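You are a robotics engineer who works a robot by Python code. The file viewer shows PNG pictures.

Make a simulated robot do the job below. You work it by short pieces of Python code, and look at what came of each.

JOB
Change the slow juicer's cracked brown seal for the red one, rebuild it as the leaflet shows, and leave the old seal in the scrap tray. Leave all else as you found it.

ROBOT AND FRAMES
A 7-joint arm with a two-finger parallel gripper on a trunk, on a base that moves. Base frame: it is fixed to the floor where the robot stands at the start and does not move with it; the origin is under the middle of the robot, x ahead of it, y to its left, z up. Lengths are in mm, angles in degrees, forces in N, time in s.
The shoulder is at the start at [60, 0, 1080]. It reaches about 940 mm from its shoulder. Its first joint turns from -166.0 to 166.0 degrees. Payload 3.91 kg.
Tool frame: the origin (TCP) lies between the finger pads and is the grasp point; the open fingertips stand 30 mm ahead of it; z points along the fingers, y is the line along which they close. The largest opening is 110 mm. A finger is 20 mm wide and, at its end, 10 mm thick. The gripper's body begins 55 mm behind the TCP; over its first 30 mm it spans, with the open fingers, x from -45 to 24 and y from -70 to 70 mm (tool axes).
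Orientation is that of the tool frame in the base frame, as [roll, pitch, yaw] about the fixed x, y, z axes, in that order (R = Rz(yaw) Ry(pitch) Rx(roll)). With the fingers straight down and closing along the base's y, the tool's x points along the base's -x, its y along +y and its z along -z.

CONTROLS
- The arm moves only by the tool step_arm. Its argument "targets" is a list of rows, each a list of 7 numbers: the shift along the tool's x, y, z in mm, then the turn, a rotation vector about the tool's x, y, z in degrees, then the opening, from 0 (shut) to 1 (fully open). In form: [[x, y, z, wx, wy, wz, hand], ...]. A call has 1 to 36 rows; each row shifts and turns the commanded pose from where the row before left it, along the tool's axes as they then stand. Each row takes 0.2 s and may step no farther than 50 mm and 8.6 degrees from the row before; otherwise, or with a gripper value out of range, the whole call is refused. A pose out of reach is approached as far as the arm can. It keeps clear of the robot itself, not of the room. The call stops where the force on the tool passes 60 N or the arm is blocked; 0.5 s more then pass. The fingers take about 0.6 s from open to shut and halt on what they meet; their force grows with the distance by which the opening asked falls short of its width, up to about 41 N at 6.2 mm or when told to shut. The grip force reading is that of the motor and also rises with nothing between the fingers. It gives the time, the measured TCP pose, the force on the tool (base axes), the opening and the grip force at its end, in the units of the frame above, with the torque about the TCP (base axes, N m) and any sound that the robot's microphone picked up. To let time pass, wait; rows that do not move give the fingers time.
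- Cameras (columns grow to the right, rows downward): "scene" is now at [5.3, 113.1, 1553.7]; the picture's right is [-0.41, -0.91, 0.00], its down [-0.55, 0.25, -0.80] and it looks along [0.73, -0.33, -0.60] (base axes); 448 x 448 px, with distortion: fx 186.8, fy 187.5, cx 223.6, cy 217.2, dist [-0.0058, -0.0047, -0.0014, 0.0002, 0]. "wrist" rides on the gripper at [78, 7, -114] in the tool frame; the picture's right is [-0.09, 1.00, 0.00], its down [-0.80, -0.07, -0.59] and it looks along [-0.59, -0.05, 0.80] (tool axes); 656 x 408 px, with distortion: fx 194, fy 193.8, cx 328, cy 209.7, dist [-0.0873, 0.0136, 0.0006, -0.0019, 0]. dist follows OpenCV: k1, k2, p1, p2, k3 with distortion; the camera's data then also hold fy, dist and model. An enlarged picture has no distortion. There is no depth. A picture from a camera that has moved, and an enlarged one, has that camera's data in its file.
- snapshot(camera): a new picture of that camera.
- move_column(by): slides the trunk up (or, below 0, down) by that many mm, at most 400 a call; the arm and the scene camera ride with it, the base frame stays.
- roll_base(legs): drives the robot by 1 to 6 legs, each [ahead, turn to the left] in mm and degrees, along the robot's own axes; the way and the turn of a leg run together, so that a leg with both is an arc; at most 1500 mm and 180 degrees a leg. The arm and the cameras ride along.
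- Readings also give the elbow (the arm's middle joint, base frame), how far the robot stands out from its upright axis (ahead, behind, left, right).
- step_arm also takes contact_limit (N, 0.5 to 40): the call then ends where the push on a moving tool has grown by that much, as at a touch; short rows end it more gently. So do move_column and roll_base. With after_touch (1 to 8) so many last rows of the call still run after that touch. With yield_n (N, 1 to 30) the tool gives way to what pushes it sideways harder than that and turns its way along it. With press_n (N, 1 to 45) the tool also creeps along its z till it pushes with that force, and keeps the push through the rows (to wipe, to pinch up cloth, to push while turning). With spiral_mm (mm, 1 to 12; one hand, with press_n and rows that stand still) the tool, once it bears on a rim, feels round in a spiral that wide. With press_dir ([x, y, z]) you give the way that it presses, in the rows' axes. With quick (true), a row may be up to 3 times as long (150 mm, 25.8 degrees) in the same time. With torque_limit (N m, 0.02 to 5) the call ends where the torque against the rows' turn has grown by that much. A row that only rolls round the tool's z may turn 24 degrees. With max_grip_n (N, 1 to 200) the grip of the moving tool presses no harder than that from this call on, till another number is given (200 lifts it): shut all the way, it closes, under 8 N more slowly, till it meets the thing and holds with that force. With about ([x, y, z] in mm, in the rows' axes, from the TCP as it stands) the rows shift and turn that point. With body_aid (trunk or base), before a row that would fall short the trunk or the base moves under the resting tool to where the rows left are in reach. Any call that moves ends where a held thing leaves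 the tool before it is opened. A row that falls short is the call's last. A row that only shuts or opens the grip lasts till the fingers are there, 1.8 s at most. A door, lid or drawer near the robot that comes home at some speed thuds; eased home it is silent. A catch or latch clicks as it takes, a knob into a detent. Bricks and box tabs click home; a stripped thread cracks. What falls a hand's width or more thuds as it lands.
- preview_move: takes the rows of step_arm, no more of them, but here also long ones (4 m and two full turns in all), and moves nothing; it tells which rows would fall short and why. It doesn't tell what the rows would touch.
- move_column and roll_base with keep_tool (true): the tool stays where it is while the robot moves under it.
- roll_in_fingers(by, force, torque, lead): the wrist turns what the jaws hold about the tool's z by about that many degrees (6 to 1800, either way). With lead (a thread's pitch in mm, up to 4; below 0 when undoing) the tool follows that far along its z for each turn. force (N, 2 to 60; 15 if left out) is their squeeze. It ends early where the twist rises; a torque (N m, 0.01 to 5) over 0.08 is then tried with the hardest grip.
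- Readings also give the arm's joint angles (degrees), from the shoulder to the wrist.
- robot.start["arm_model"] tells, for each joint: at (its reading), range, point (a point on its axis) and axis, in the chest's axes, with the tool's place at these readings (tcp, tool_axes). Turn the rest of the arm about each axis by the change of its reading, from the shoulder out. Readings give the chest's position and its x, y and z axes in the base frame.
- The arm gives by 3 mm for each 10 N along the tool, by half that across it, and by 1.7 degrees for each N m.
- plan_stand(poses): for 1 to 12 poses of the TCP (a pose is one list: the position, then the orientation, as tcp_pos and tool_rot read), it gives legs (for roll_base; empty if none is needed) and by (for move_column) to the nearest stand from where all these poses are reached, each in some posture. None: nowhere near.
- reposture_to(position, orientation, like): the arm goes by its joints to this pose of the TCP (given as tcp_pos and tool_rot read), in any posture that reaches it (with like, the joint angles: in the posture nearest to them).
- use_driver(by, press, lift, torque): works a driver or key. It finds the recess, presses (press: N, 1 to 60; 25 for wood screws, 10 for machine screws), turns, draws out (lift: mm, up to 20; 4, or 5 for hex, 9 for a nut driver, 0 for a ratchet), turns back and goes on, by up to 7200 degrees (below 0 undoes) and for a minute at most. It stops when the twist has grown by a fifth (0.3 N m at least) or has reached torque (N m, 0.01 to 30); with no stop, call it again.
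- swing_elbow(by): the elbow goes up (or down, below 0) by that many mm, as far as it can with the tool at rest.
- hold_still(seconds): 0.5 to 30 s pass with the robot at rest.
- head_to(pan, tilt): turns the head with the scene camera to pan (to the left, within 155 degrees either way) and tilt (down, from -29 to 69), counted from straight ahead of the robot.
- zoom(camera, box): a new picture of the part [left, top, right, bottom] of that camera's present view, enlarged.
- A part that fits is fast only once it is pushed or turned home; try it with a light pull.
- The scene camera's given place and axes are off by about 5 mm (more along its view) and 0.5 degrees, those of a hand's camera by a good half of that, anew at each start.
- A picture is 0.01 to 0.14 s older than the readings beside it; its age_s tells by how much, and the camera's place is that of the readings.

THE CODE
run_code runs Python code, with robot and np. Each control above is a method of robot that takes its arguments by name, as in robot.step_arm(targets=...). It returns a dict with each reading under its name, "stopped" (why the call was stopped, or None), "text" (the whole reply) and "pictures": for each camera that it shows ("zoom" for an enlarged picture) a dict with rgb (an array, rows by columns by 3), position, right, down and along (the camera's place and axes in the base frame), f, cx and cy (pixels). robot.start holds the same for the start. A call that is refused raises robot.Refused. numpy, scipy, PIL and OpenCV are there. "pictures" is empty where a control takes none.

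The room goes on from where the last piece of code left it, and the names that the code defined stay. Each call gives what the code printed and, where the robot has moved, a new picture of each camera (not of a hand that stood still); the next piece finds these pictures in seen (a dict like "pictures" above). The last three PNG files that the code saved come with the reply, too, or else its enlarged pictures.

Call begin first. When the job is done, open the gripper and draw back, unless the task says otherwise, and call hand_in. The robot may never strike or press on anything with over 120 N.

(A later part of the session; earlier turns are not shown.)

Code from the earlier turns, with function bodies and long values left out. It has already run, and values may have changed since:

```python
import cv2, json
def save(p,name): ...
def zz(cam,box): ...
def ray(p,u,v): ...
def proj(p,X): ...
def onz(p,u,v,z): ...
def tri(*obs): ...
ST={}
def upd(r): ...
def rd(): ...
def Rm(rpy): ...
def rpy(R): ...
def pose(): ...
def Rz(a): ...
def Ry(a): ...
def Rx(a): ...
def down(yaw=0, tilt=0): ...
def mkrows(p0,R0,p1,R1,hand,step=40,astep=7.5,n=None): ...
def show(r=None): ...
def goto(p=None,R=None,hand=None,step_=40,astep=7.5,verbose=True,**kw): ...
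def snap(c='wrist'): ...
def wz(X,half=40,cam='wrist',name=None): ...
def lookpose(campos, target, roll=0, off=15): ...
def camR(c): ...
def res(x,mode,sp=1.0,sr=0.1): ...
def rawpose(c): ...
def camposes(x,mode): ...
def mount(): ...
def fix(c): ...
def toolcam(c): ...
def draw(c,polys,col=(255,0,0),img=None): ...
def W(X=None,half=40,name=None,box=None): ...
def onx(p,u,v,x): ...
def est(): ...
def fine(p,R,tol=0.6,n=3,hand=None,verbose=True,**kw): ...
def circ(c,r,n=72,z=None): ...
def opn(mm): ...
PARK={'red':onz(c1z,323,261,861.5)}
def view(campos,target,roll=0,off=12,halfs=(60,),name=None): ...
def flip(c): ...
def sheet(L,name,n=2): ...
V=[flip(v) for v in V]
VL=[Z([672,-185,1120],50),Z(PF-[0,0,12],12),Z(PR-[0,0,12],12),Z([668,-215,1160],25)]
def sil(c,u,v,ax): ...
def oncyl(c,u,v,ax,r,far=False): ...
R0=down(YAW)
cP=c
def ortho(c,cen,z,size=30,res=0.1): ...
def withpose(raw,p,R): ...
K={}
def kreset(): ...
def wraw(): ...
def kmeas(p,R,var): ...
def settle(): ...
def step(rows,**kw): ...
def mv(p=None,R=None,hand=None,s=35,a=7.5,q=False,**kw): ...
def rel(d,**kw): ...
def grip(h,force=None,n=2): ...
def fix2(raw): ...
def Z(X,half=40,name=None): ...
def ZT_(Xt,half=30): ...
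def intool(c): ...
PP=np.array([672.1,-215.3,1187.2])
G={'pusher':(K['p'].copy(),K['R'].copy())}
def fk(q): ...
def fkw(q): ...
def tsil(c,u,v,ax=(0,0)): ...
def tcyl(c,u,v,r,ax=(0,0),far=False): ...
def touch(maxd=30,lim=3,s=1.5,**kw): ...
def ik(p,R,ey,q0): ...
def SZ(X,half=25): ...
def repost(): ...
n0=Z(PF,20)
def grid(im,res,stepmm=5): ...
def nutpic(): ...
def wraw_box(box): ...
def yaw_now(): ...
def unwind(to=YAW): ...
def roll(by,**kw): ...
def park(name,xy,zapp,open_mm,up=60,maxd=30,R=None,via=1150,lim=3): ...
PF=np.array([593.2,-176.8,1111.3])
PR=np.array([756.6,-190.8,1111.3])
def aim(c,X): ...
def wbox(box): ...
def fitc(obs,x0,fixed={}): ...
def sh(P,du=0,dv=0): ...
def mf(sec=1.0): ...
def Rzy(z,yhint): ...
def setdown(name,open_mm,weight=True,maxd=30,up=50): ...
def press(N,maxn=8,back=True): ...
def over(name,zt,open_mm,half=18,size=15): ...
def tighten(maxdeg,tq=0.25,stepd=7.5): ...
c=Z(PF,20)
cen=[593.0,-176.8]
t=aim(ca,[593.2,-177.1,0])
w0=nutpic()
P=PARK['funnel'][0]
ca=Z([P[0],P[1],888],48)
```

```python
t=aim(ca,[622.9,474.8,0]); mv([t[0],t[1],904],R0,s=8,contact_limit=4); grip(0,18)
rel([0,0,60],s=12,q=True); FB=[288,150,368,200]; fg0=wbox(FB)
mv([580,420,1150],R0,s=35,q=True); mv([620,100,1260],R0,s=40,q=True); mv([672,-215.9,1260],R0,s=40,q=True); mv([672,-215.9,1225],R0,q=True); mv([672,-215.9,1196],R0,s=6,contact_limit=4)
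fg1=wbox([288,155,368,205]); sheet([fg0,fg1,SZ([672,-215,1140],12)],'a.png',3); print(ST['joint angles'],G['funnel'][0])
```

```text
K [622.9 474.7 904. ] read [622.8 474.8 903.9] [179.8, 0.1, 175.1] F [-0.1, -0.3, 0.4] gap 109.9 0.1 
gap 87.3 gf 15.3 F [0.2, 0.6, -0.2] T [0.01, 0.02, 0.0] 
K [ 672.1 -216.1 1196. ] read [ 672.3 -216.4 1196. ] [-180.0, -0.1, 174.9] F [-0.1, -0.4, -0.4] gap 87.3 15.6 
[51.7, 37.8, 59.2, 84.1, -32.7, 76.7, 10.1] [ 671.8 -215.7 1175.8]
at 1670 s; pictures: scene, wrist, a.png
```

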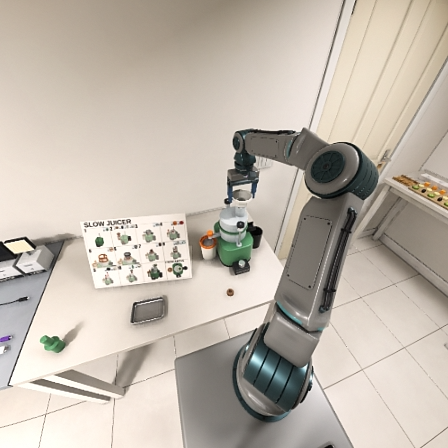

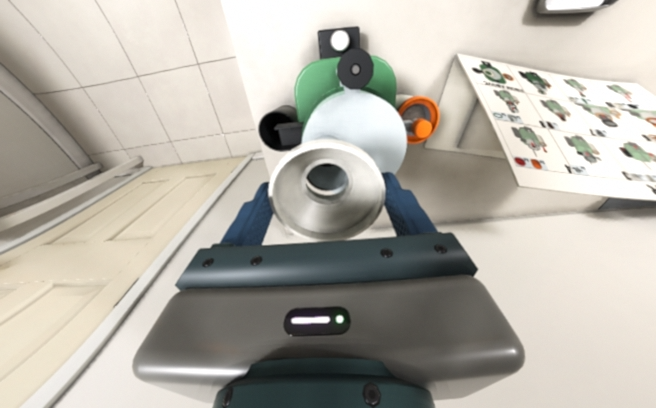

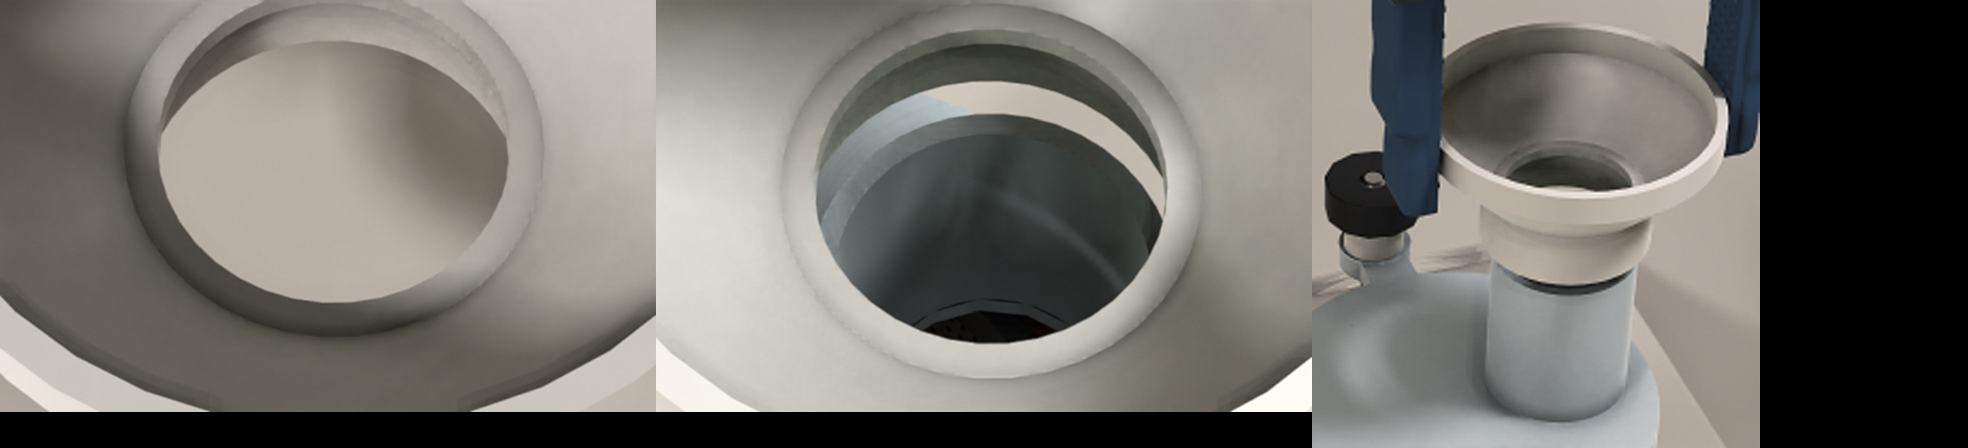

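```python
ct=intool(fg1)
a=fitc([(ct,sh([(815,185),(1167,185),(992,30),(995,344)],656))],[0,0,38,18.8],{3:18.8})
im=draw(ct,[circ([a[0],a[1],54.5],22.3)],(255,0,0)); im=draw(ct,[circ([a[0],a[1],61],21.75),circ([a[0],a[1],61],18.75)],(0,255,0),im)
save(cv2.resize(im,None,fx=2,fy=2,interpolation=cv2.INTER_CUBIC),'a.png')
```

```text
circle [0.52, -0.07, 36.86, 18.8] res 0.04
at 1670 s; pictures: a.png
```

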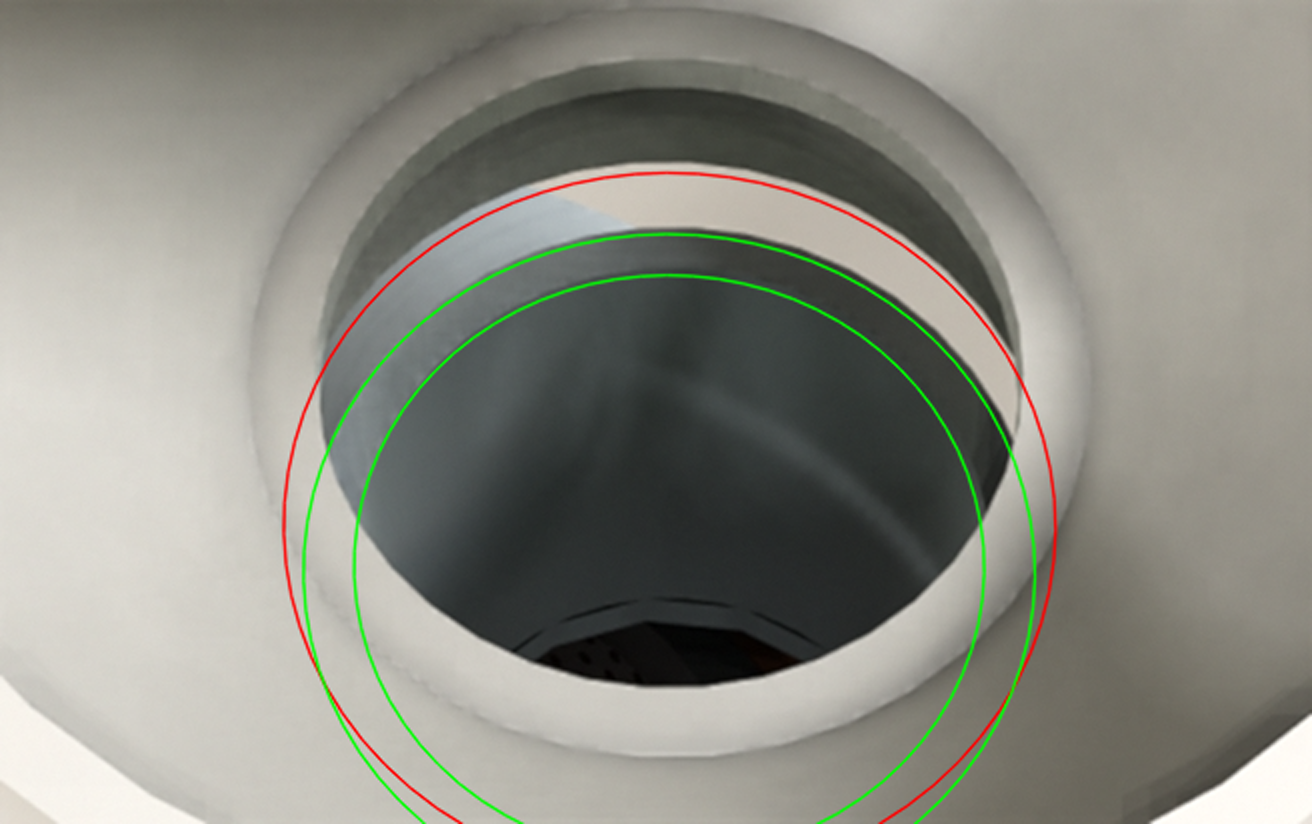

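```python
r=mv(K['p']*[1,1,0]+[0,0,1172],R0,s=1.0,contact_limit=3.5); print(mf())
sheet([wbox([288,155,368,205]),SZ([672,-215,1140],12)],'a.png',2)
```

```text
>> stopped in row 24 the force on the tool changed by as much as was asked; the commanded pose now lies on the row's line, as far along as the tool got
K [ 671.9 -216.5 1175.3] read [ 671.5 -217.8 1175.2] [-180.0, -0.1, 174.9] F [0.6, 0.5, 0.3] gap 87.3 15.3 STOP stopped in row 24: the force on the tool changed by as much as was ask
[-0.1 -0.2  0.6]
at 1677 s; pictures: scene, wrist, a.png
```

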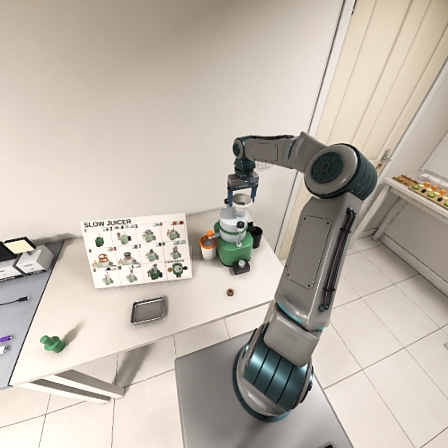

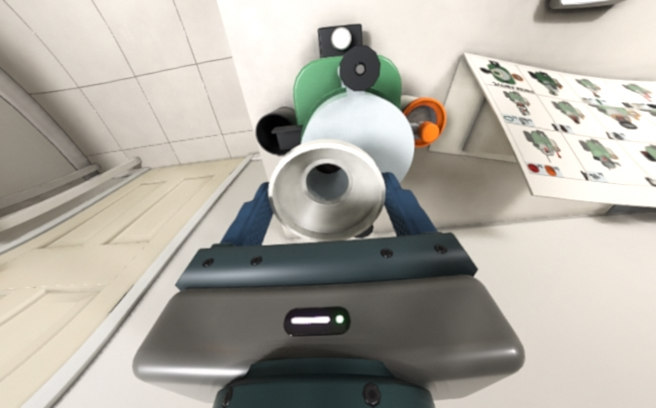

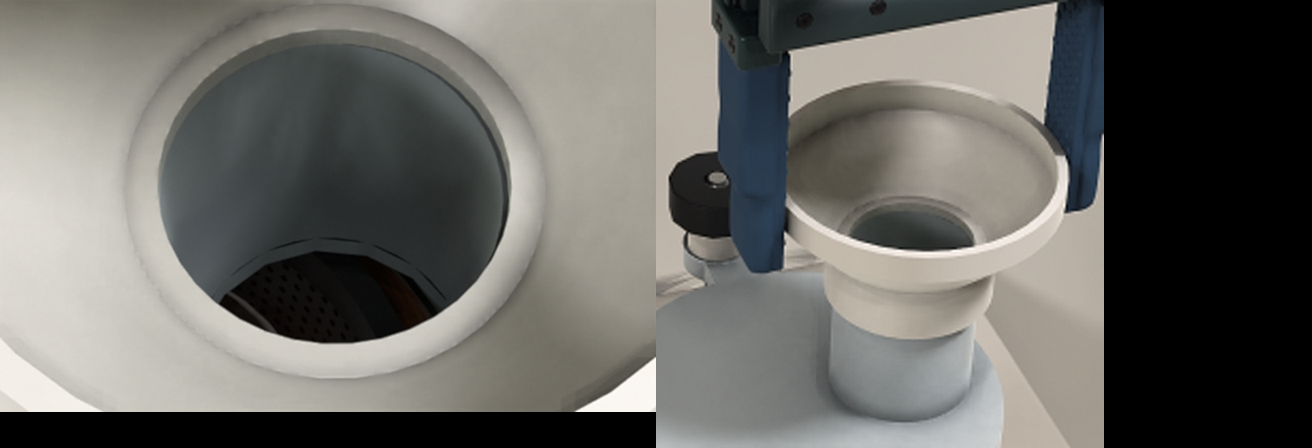

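```python
rel([0,0.5,0.2],q=True); press(4); fw=wbox([288,155,368,205]); grip(opn(93)); grip(1)
mv(K['p']*[1,1,0]+[0,0,1225],R0,s=8,q=True); cF2=Z([672,-215,1160],45)
P=PARK['pusher'][0]
mv([660,-150,1270],R0,s=45,q=True,hand=opn(40)); mv([620,100,1250],R0,s=45,q=True); mv([560,400,1170],R0,s=45,q=True)
mv([P[0],P[1],1060],R0,s=35,q=True); mv([P[0],P[1],985],R0,s=20,contact_limit=5); print(ST['joint angles'],ST['elbow'])
ca=Z([P[0],P[1],944.4],25); sheet([fw,grid(ortho(cF2,PP,1166,50,0.25),.1),grid(ortho(ca,P,944.4,20,0.1),.1)],'a.png',3); print(P)
```

```text
pressed [ 0.1 -0.1  4.8] cmd z 1172.5 [672.0, -215.7, 1175.0]
gap 93.0 gf 0.2 F [0.5, -0.1, 0.2] T [0.04, 0.0, 0.04] 
gap 109.6 gf 0.0 F [-1.0, 0.1, 0.4] T [0.02, 0.04, -0.01] 
K [510.6 560.8 984.9] read [510.8 561.3 984.6] [179.9, -0.3, 175.1] F [0.2, 0.1, 0.2] gap 40.2 0.0 
[-47.6, 70.4, 45.3, 49.7, -44.2, 73.2, 82.2] [411.4, 229.9, 1266.8]
[510.4 560.5 943.2]
at 1702 s; pictures: scene, wrist, a.png
```

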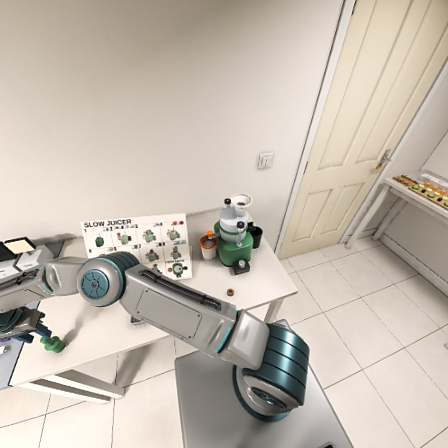

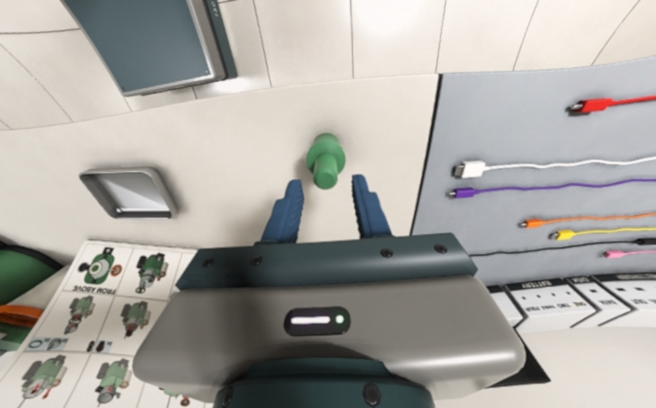

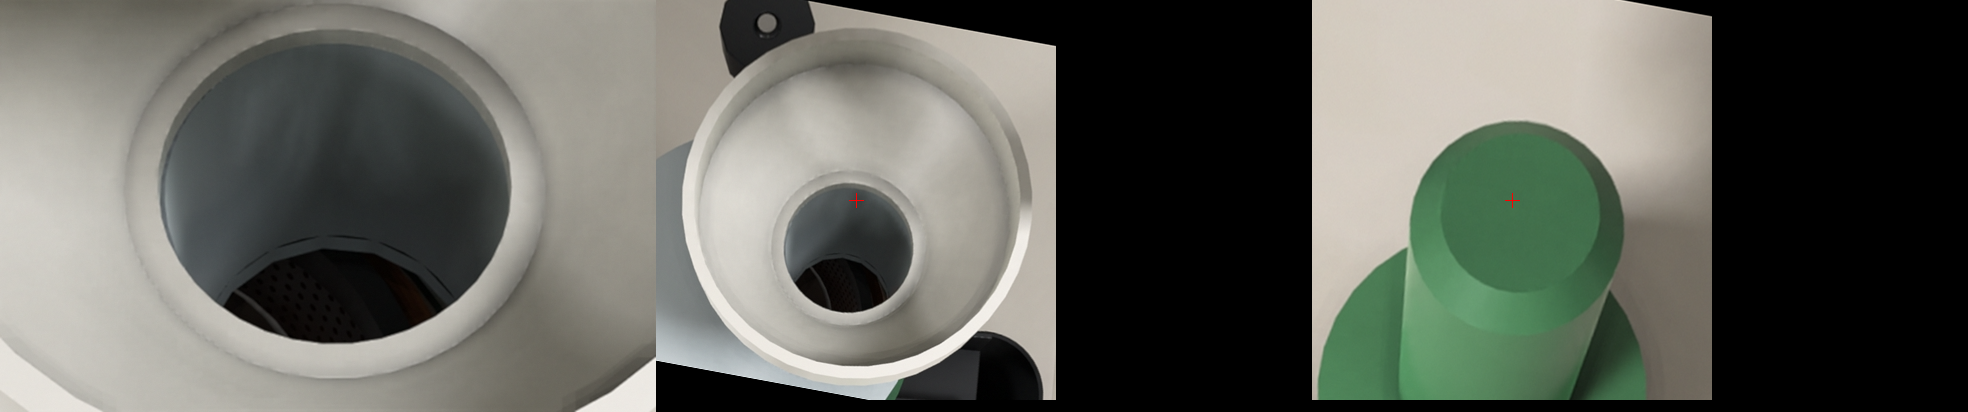

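```python
t=aim(ca,[509.2,559.7,0]); mv([t[0],t[1],943.3],R0,s=8,contact_limit=4); grip(0,20)
rel([0,0,60],s=12,q=True); PB=[288,125,368,175]; pg0=wbox(PB)
mv([530,480,1150],R0,s=35,q=True); mv([600,100,1300],R0,s=40,q=True); mv([671.7,-215.7,1310],R0,s=40,q=True); mv([671.7,-215.7,1280],R0,q=True); mv([671.7,-215.7,1252],R0,s=6,contact_limit=4)
pg1=wbox(PB); sheet([pg0,pg1,SZ([672,-215,1160],14)],'a.png',3); print(ST['joint angles'],G['pusher'][0])
```

```text
K [509.  559.7 943.2] read [508.7 560.2 943.1] [179.9, -0.3, 175.1] F [1.1, -0.3, 0.7] gap 40.2 0.2 
gap 20.9 gf 18.3 F [0.7, -0.3, 0.7] T [-0.04, -0.03, 0.0] 
K [ 671.9 -215.8 1252.1] read [ 672.4 -215.9 1252.2] [179.9, -0.3, 175.0] F [-0.1, -0.4, 0.0] gap 20.9 18.8 
[50.1, 35.3, 59.1, 77.0, -29.8, 84.1, 7.3] [ 671.8 -215.1 1186.2]
at 1719 s; pictures: scene, wrist, a.png
```

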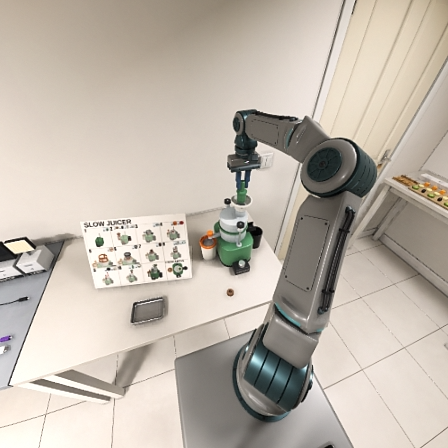

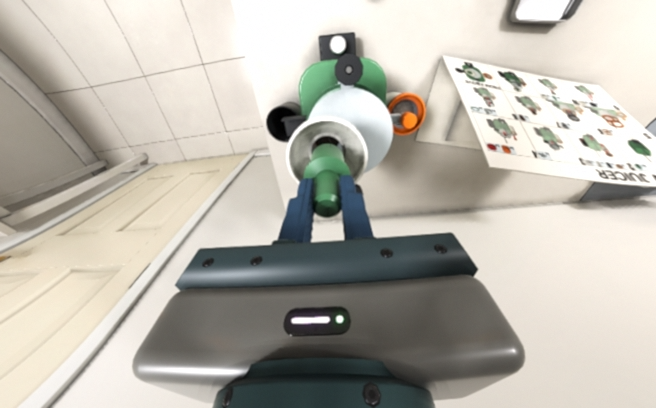

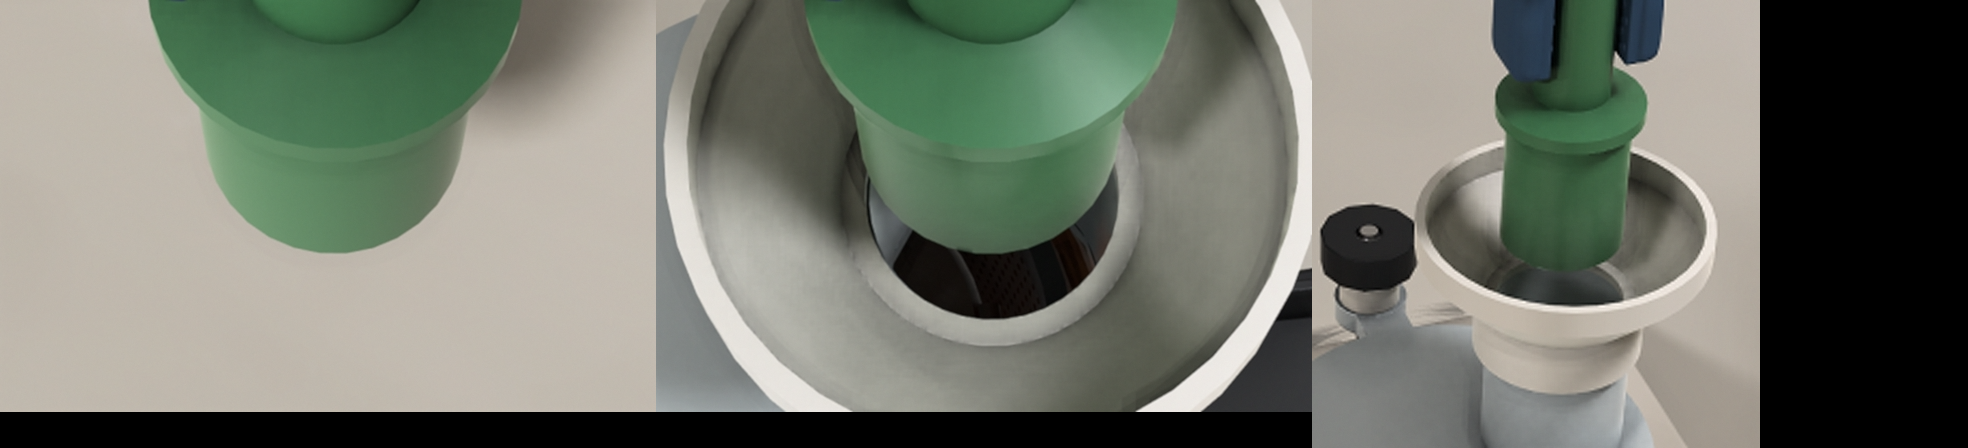

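```python
ct=intool(pg1); c0=intool(pg0)
a=fitc([(c0,[(209,163),(240,216),(333,254),(420,222),(458,162)])],[0,0,93.7,18],{2:93.7})
b=fitc([(ct,sh([(867,205),(900,281),(993,319),(1085,281),(1118,205)],656))],[0,0,113,18.8],{2:K['p'][2]-1138.5})
d=np.r_[b[:2]-a[:2],0]; print(d)
tgt=K['p']+K['R']@d
mv([tgt[0],tgt[1],1238],R0,s=4,contact_limit=3.5); w0=wbox(PB)
r=mv([tgt[0],tgt[1],1222],R0,s=1,contact_limit=3.5)
if not r['stopped']: r=mv([tgt[0],tgt[1],1182],R0,s=1.5,contact_limit=3.5)
print(mf()); sheet([w0,wbox([268,140,388,215]),SZ([672,-215,1160],14)],'a.png',3)
```

```text
circle [-0.44, -0.18, 93.7, 17.93] res 0.03
circle [1.84, -0.51, 113.58, 18.72] res 0.12
[ 2.3 -0.3  0. ]
K [ 669.9 -216.  1237.8] read [ 670.7 -216.4 1237.3] [179.9, -0.3, 175.0] F [-0.7, 1.3, -0.2] gap 20.9 18.1 
K [ 670. -216. 1222.] read [ 671.3 -216.5 1222.1] [179.9, -0.2, 175.0] F [-0.1, -0.1, -0.1] gap 20.9 17.1 
  >> stopped in row 26 the force on the tool changed by as much as was asked; the commanded pose now lies on the row's line, as far along as the tool got
K [ 669.8 -215.8 1186.7] read [ 670.1 -215.4 1186.6] [-179.9, 0.0, 175.1] F [2.1, -0.9, 0.4] gap 20.9 18.2 STOP stopped in row 26: the force on the tool changed by as much as was ask
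[ 2.1 -0.5  0.7]
at 1732 s; pictures: scene, wrist, a.png
```

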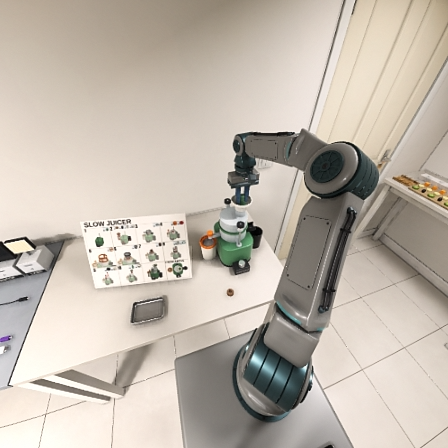

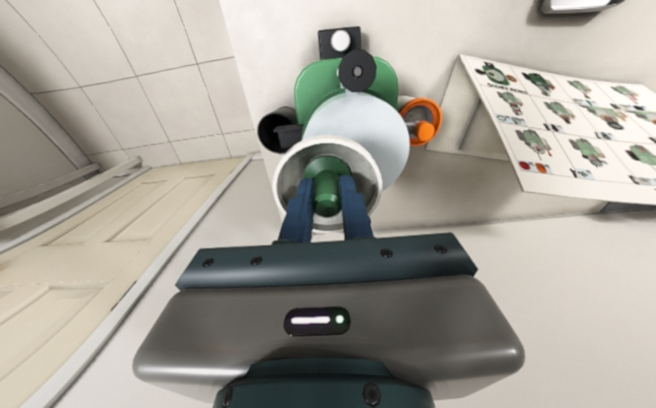

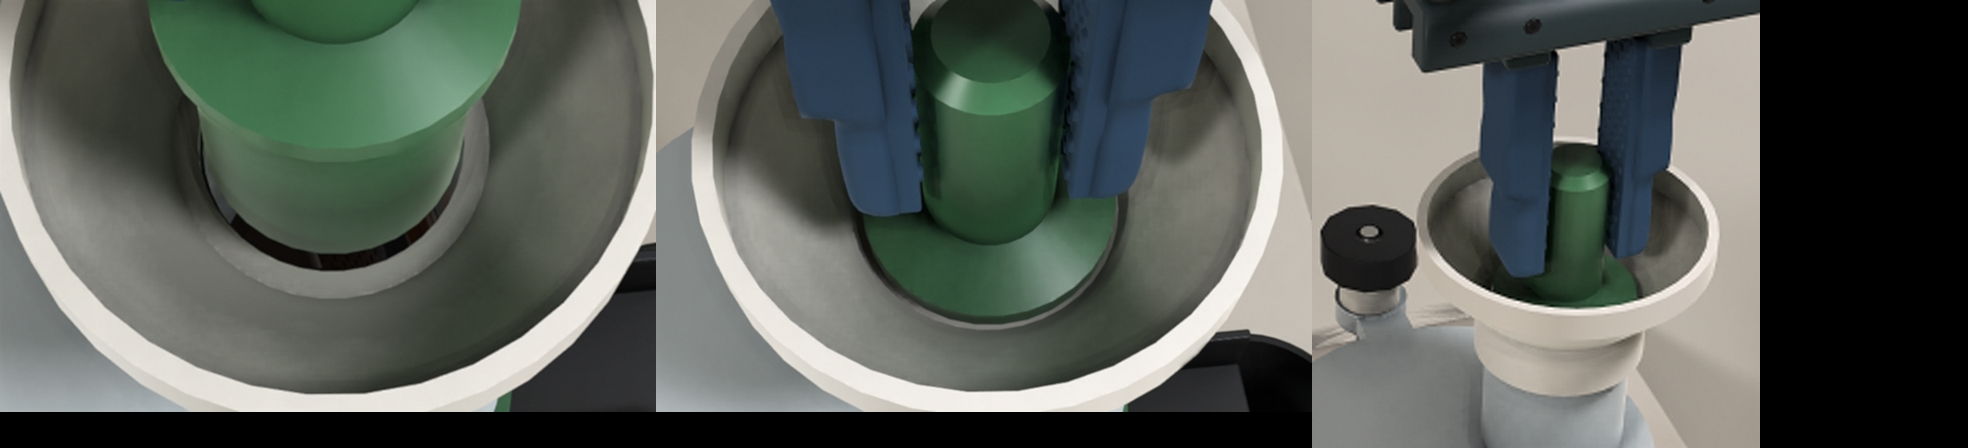

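```python
rel([0.9,-0.1,0],q=True); press(3.5); grip(opn(27)); grip(opn(38))
mv(K['p']*[1,1,0]+[0,0,1230],R0,s=8,q=True); cP2=Z(PP,25)
mv(K['p']*[1,1,0]+[0,0,1270],R0,q=True); mv([560,-100,1260],R0,s=40,q=True)
ca,P,im=over('old',861.5,46,half=22,size=20); sheet([cP,cP2,im],'a.png',3)
```

```text
pressed [0.7 0.3 4.9] cmd z 1184.7 [671.1, -215.8, 1187.1]
gap 27.1 gf 0.0 F [-0.3, -0.7, 0.3] T [0.02, -0.01, 0.02] 
gap 38.0 gf 0.1 F [0.2, -0.4, 0.0] T [0.0, 0.0, -0.05] 
K [465.4 -80.  905.9] read [465.4 -79.6 905.8] [-180.0, 0.0, 175.0] F [-1.1, -0.3, 0.0] gap 46.0 0.1 
[465.4 -80.2 880.2] [20.2, 35.6, 18.6, 141.6, -68.7, 11.6, 63.6]
at 1754 s; pictures: scene, wrist, a.png
```

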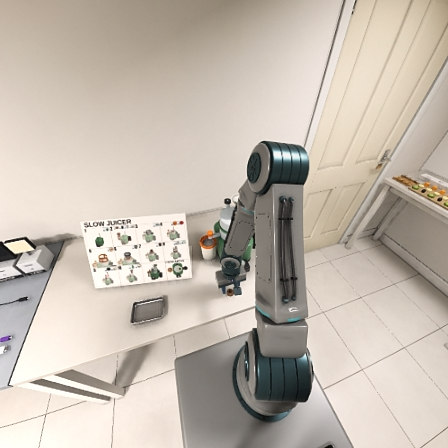

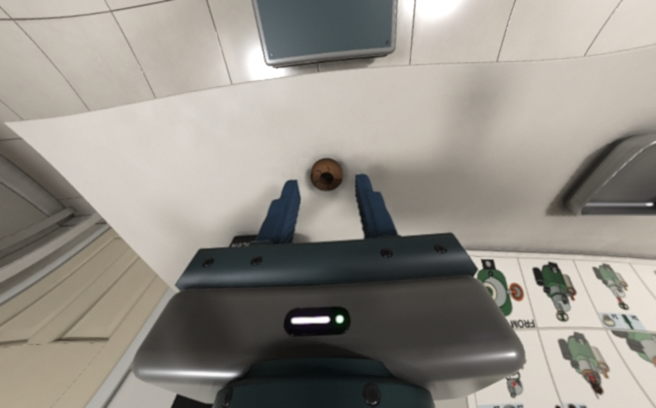

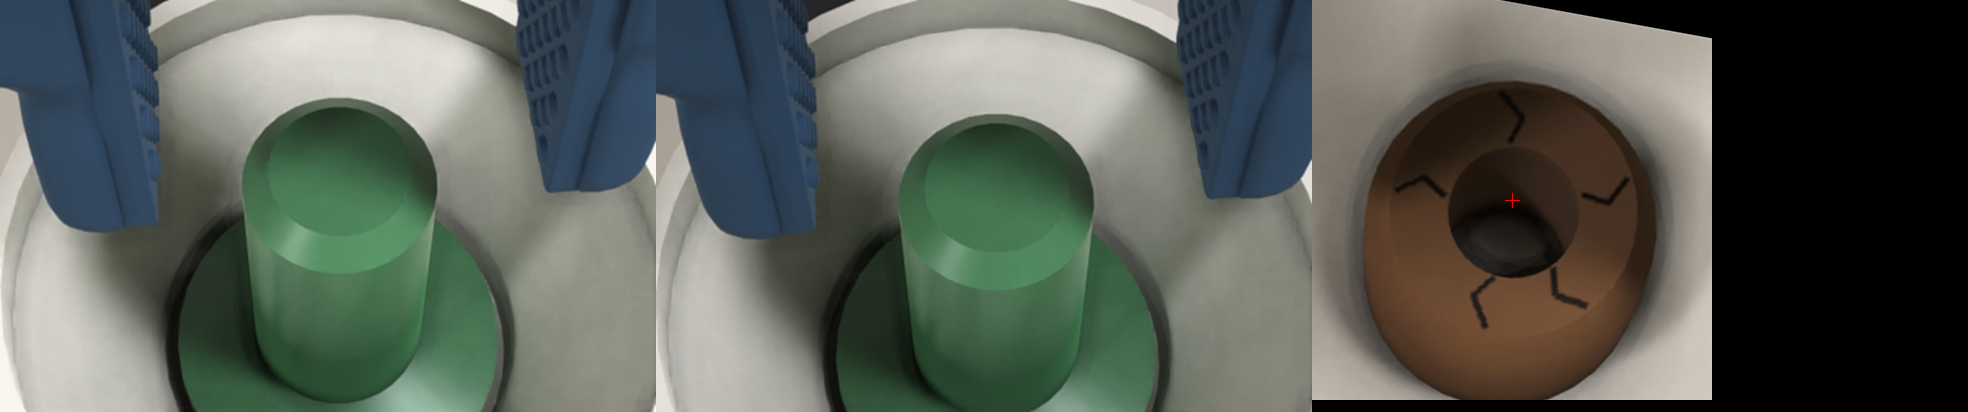

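```python
t=aim(ca,[464.2,-80.4,0]); mv([t[0],t[1],881.3],R0,s=8,contact_limit=4); grip(0,15)
rel([0,0,60],s=15,q=True); mv([490,-20,1020],R0,s=35,q=True); mv([520,255,1020],R0,s=35,q=True); mv([520,255,960],R0,s=25)
tr=Z([520,255,855],60); save(grid(ortho(tr,[520,255],865,90,0.3),.1),'a.png'); print(ST['joint angles'])
```

```text
K [464.1 -80.5 881.6] read [463.8 -80.5 882.5] [-180.0, 0.0, 175.0] F [-0.4, -1.2, -1.2] gap 46.0 0.1 
gap 29.5 gf 12.3 F [-0.6, 0.3, 0.2] T [0.01, 0.01, -0.02] 
K [520.1 254.9 960.1] read [520.2 254.8 960.2] [179.7, 0.1, 175.0] F [0.6, 0.9, 0.1] gap 29.5 12.1 
[-11.8, 43.6, 40.8, 113.8, -45.0, 39.4, 81.7]
at 1765 s; pictures: scene, wrist, a.png
```

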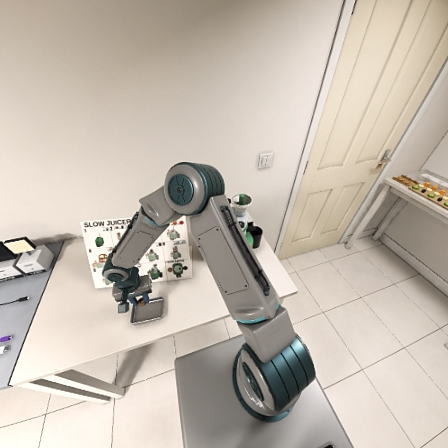

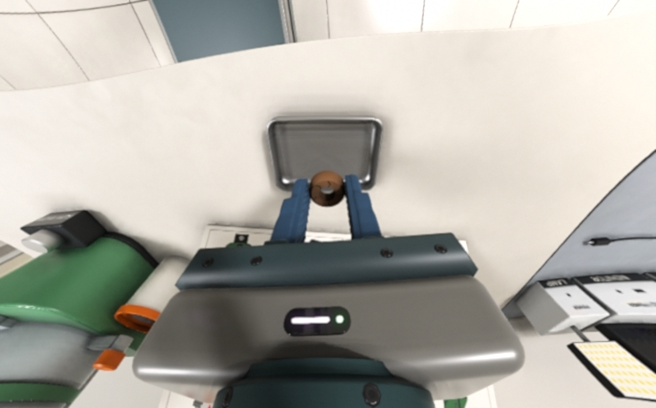

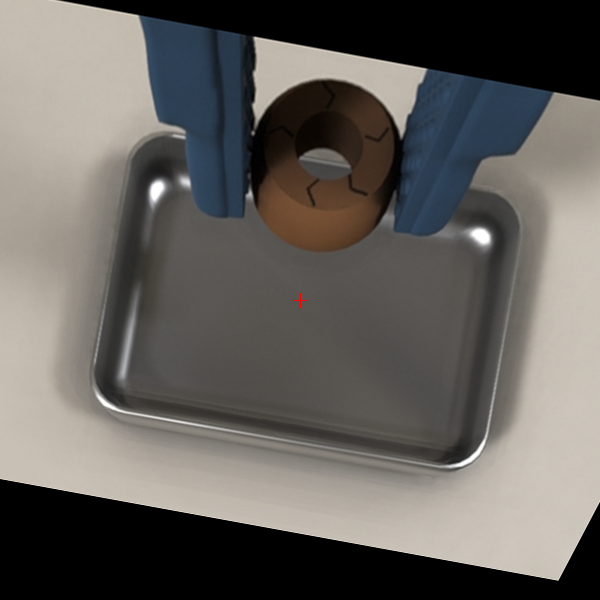

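```python
r=mv([520,253,897],R0,s=12,contact_limit=4)
if not r['stopped']: r=touch(22)
grip(opn(44)); rel([0,0,70],s=12,q=True); t1_=Z([520,253,858],50)
mv([520,230,1150],R0,s=40,q=True,hand=1); mv([560,0,1290],R0,s=40,q=True)
p,R=lookpose([470,-160,1330],[672,-185,1120],0,15); mv(p,R)
f1=Z([672,-185,1110],55)
p,R=lookpose([630,110,1290],[672,-185,1110],0,12); mv([650,-60,1300],down(-45,10),q=True); mv(p,R)
f2=Z([672,-185,1120],50); f3=Z(PF-[0,0,12],12); f4=Z(PR-[0,0,12],12)
sheet([V[2],f1,VL[0],f2,VL[1],f3,VL[2],f4],'a.png',2); save(t1_,'b.png')
```

```text
K [520.1 252.4 897.2] read [520.3 251.1 897.5] [179.7, 0.1, 175.0] F [0.2, -0.1, -0.7] gap 29.5 12.1 
  >> stopped in row 10 the force on the tool changed by as much as was asked; the commanded pose now lies on the row's line, as far along as the tool got
touch K [520.1 252.7 885.4] read [520.  253.6 885.3] F [-0.1, -0.2, 0.9] T [0.03, -0.01, 0.0] gap 29.5
gap 44.1 gf 0.0 F [-0.2, 0.2, -0.2] T [-0.02, 0.01, -0.02] 
K [ 592.1 -182.3 1268.5] read [ 592.3 -182.4 1268.7] [-179.9, 29.1, 172.9] F [0.5, 0.2, 0.1] gap 110.0 0.1 
K [ 642.1  -26.2 1269.3] read [ 641.8  -26.3 1269.9] [-179.9, 47.0, 98.2] F [0.4, -0.1, -0.4] gap 110.0 0.0
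at 1786 s; pictures: scene, wrist, a.png, b.png
```

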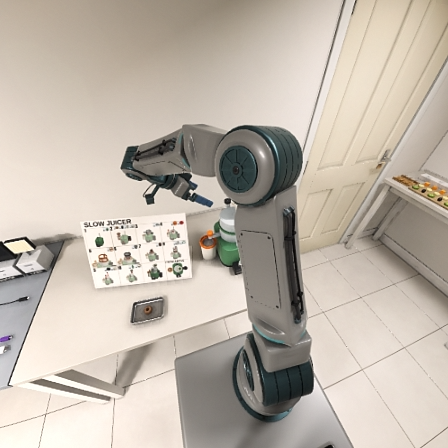

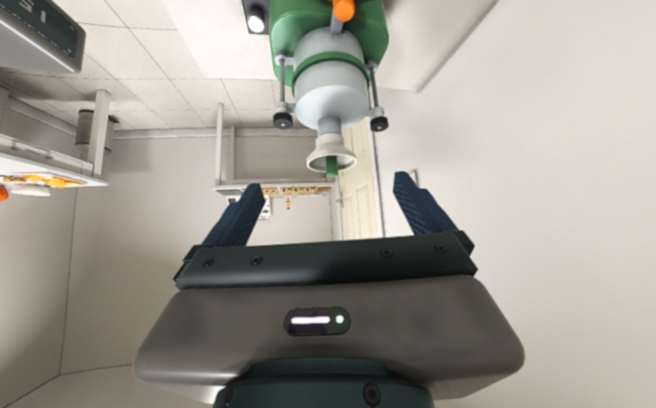

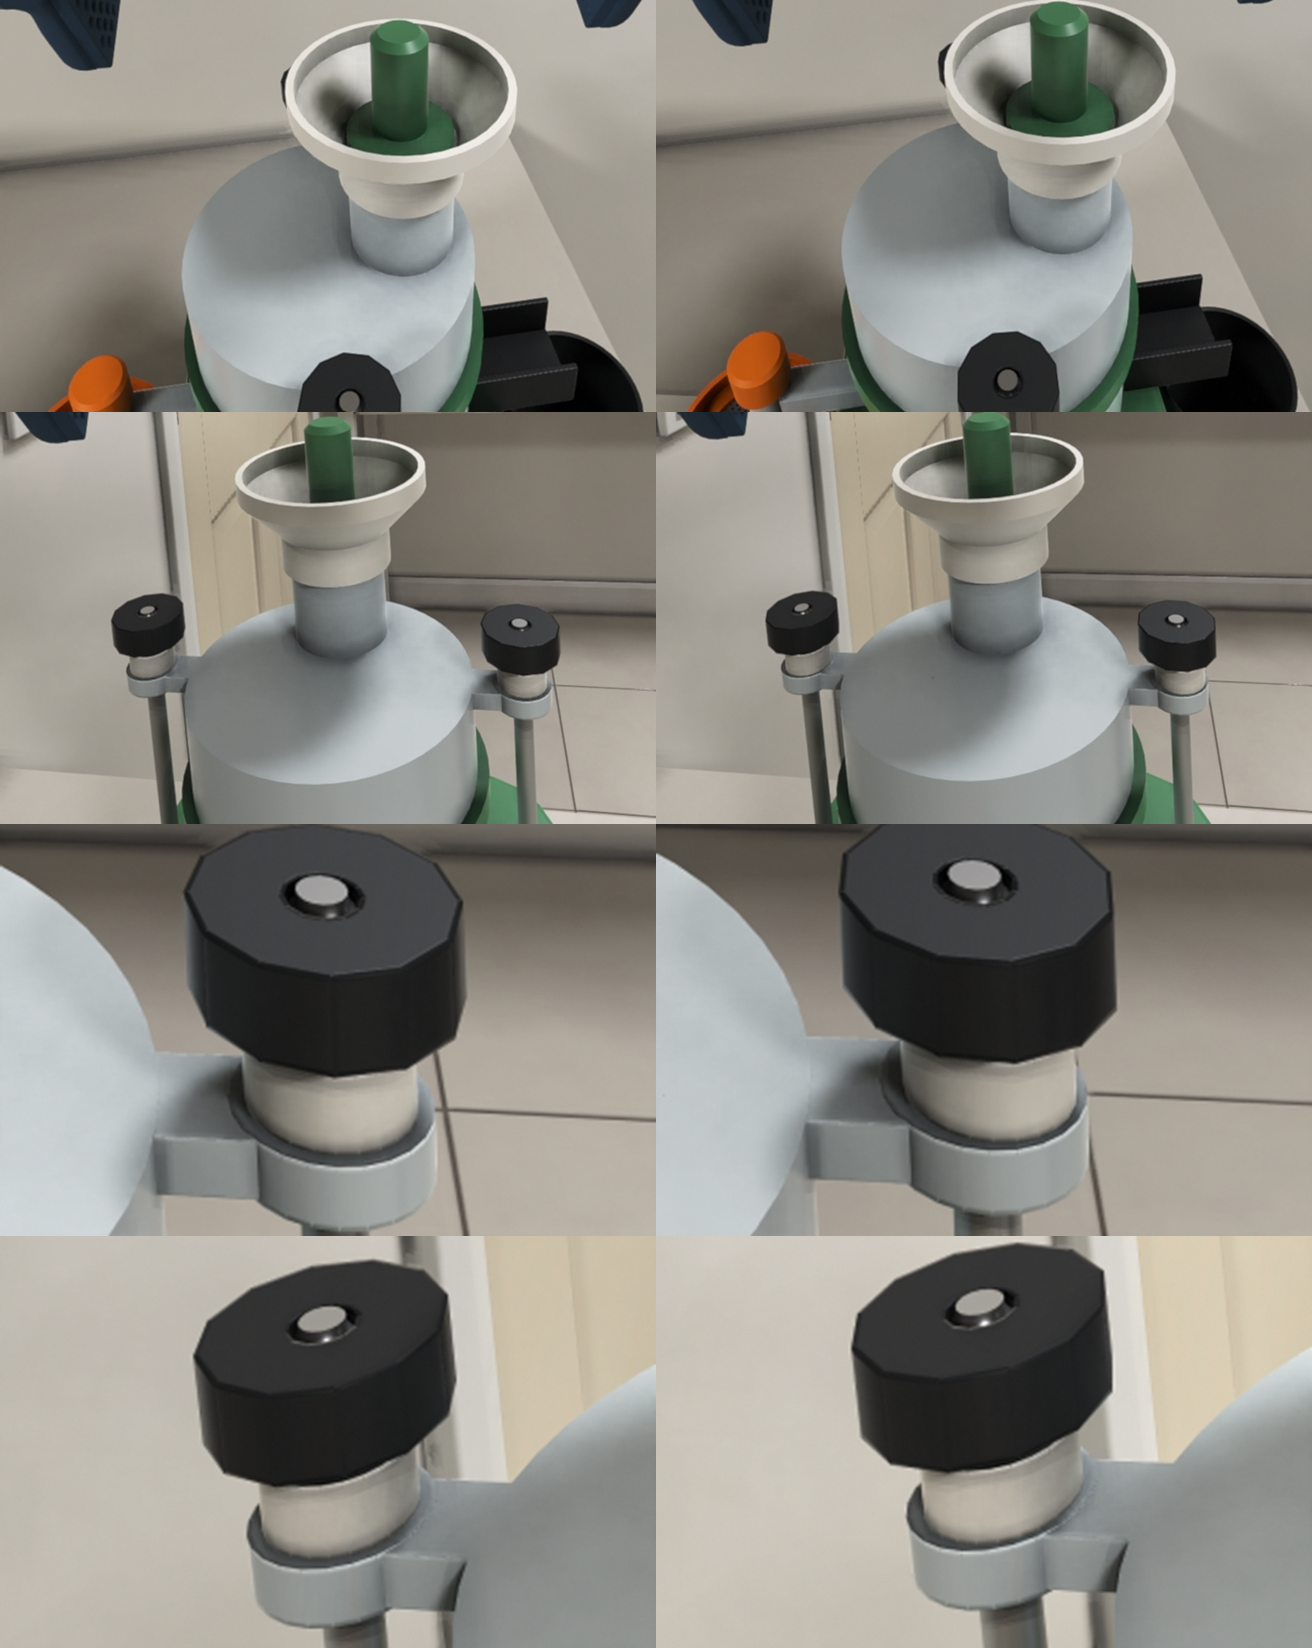

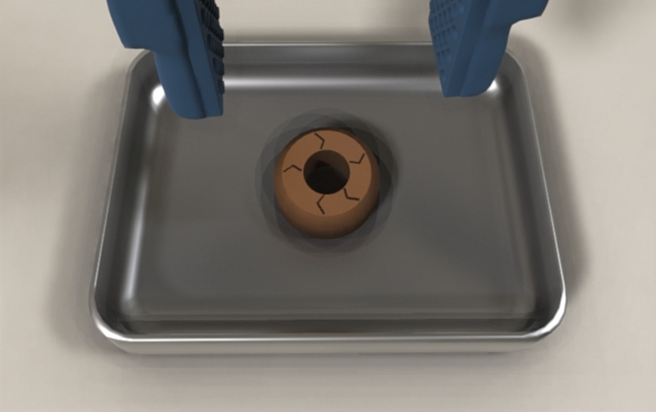

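```python
mv([620,-40,1330],down(-45,15),q=True); mv([500,-200,1360],R0,q=True); mv([400,-330,1350],R0)
mf(2.0)
fa=SZ([672,-185,1020],48); fb=zz('scene',[20,150,320,420]); sheet([fa,fb],'a.png'); print(ST['finger_gap'])
```

```text
K [ 400.1 -329.9 1349.5] read [ 400.2 -329.8 1348.9] [179.9, -0.1, 174.9] F [-0.5, 0.2, 0.9] gap 110.0 0.1 
110.0
at 1794 s; pictures: scene, wrist, a.png
```

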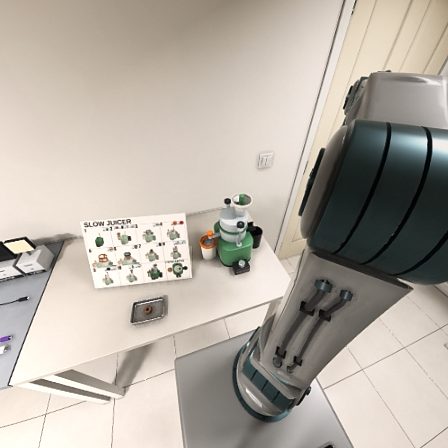

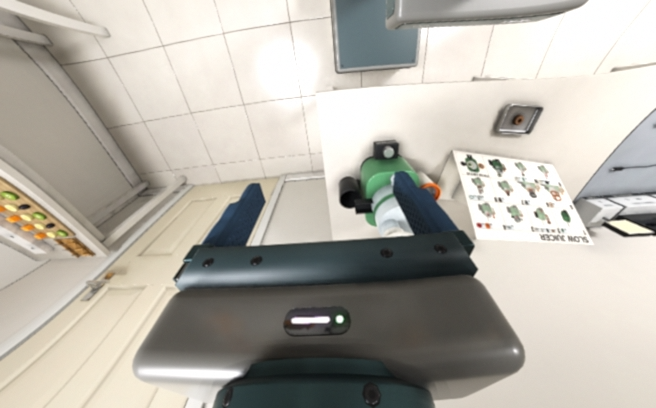

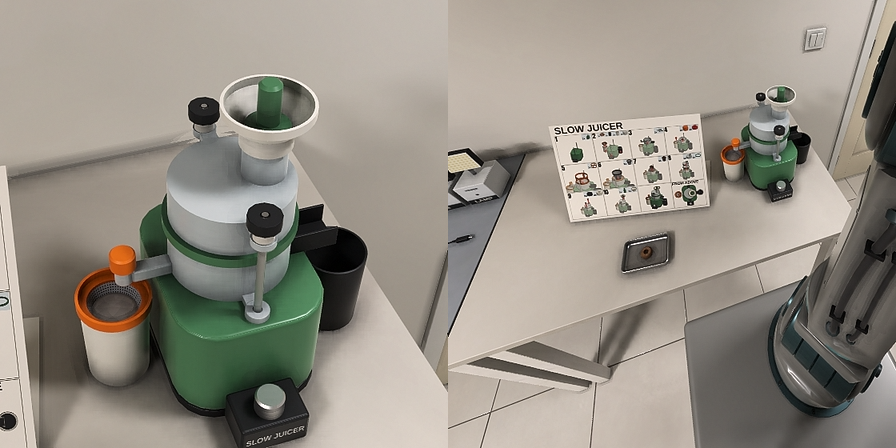

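Request:
hand_in()

```text
Handed in.
```

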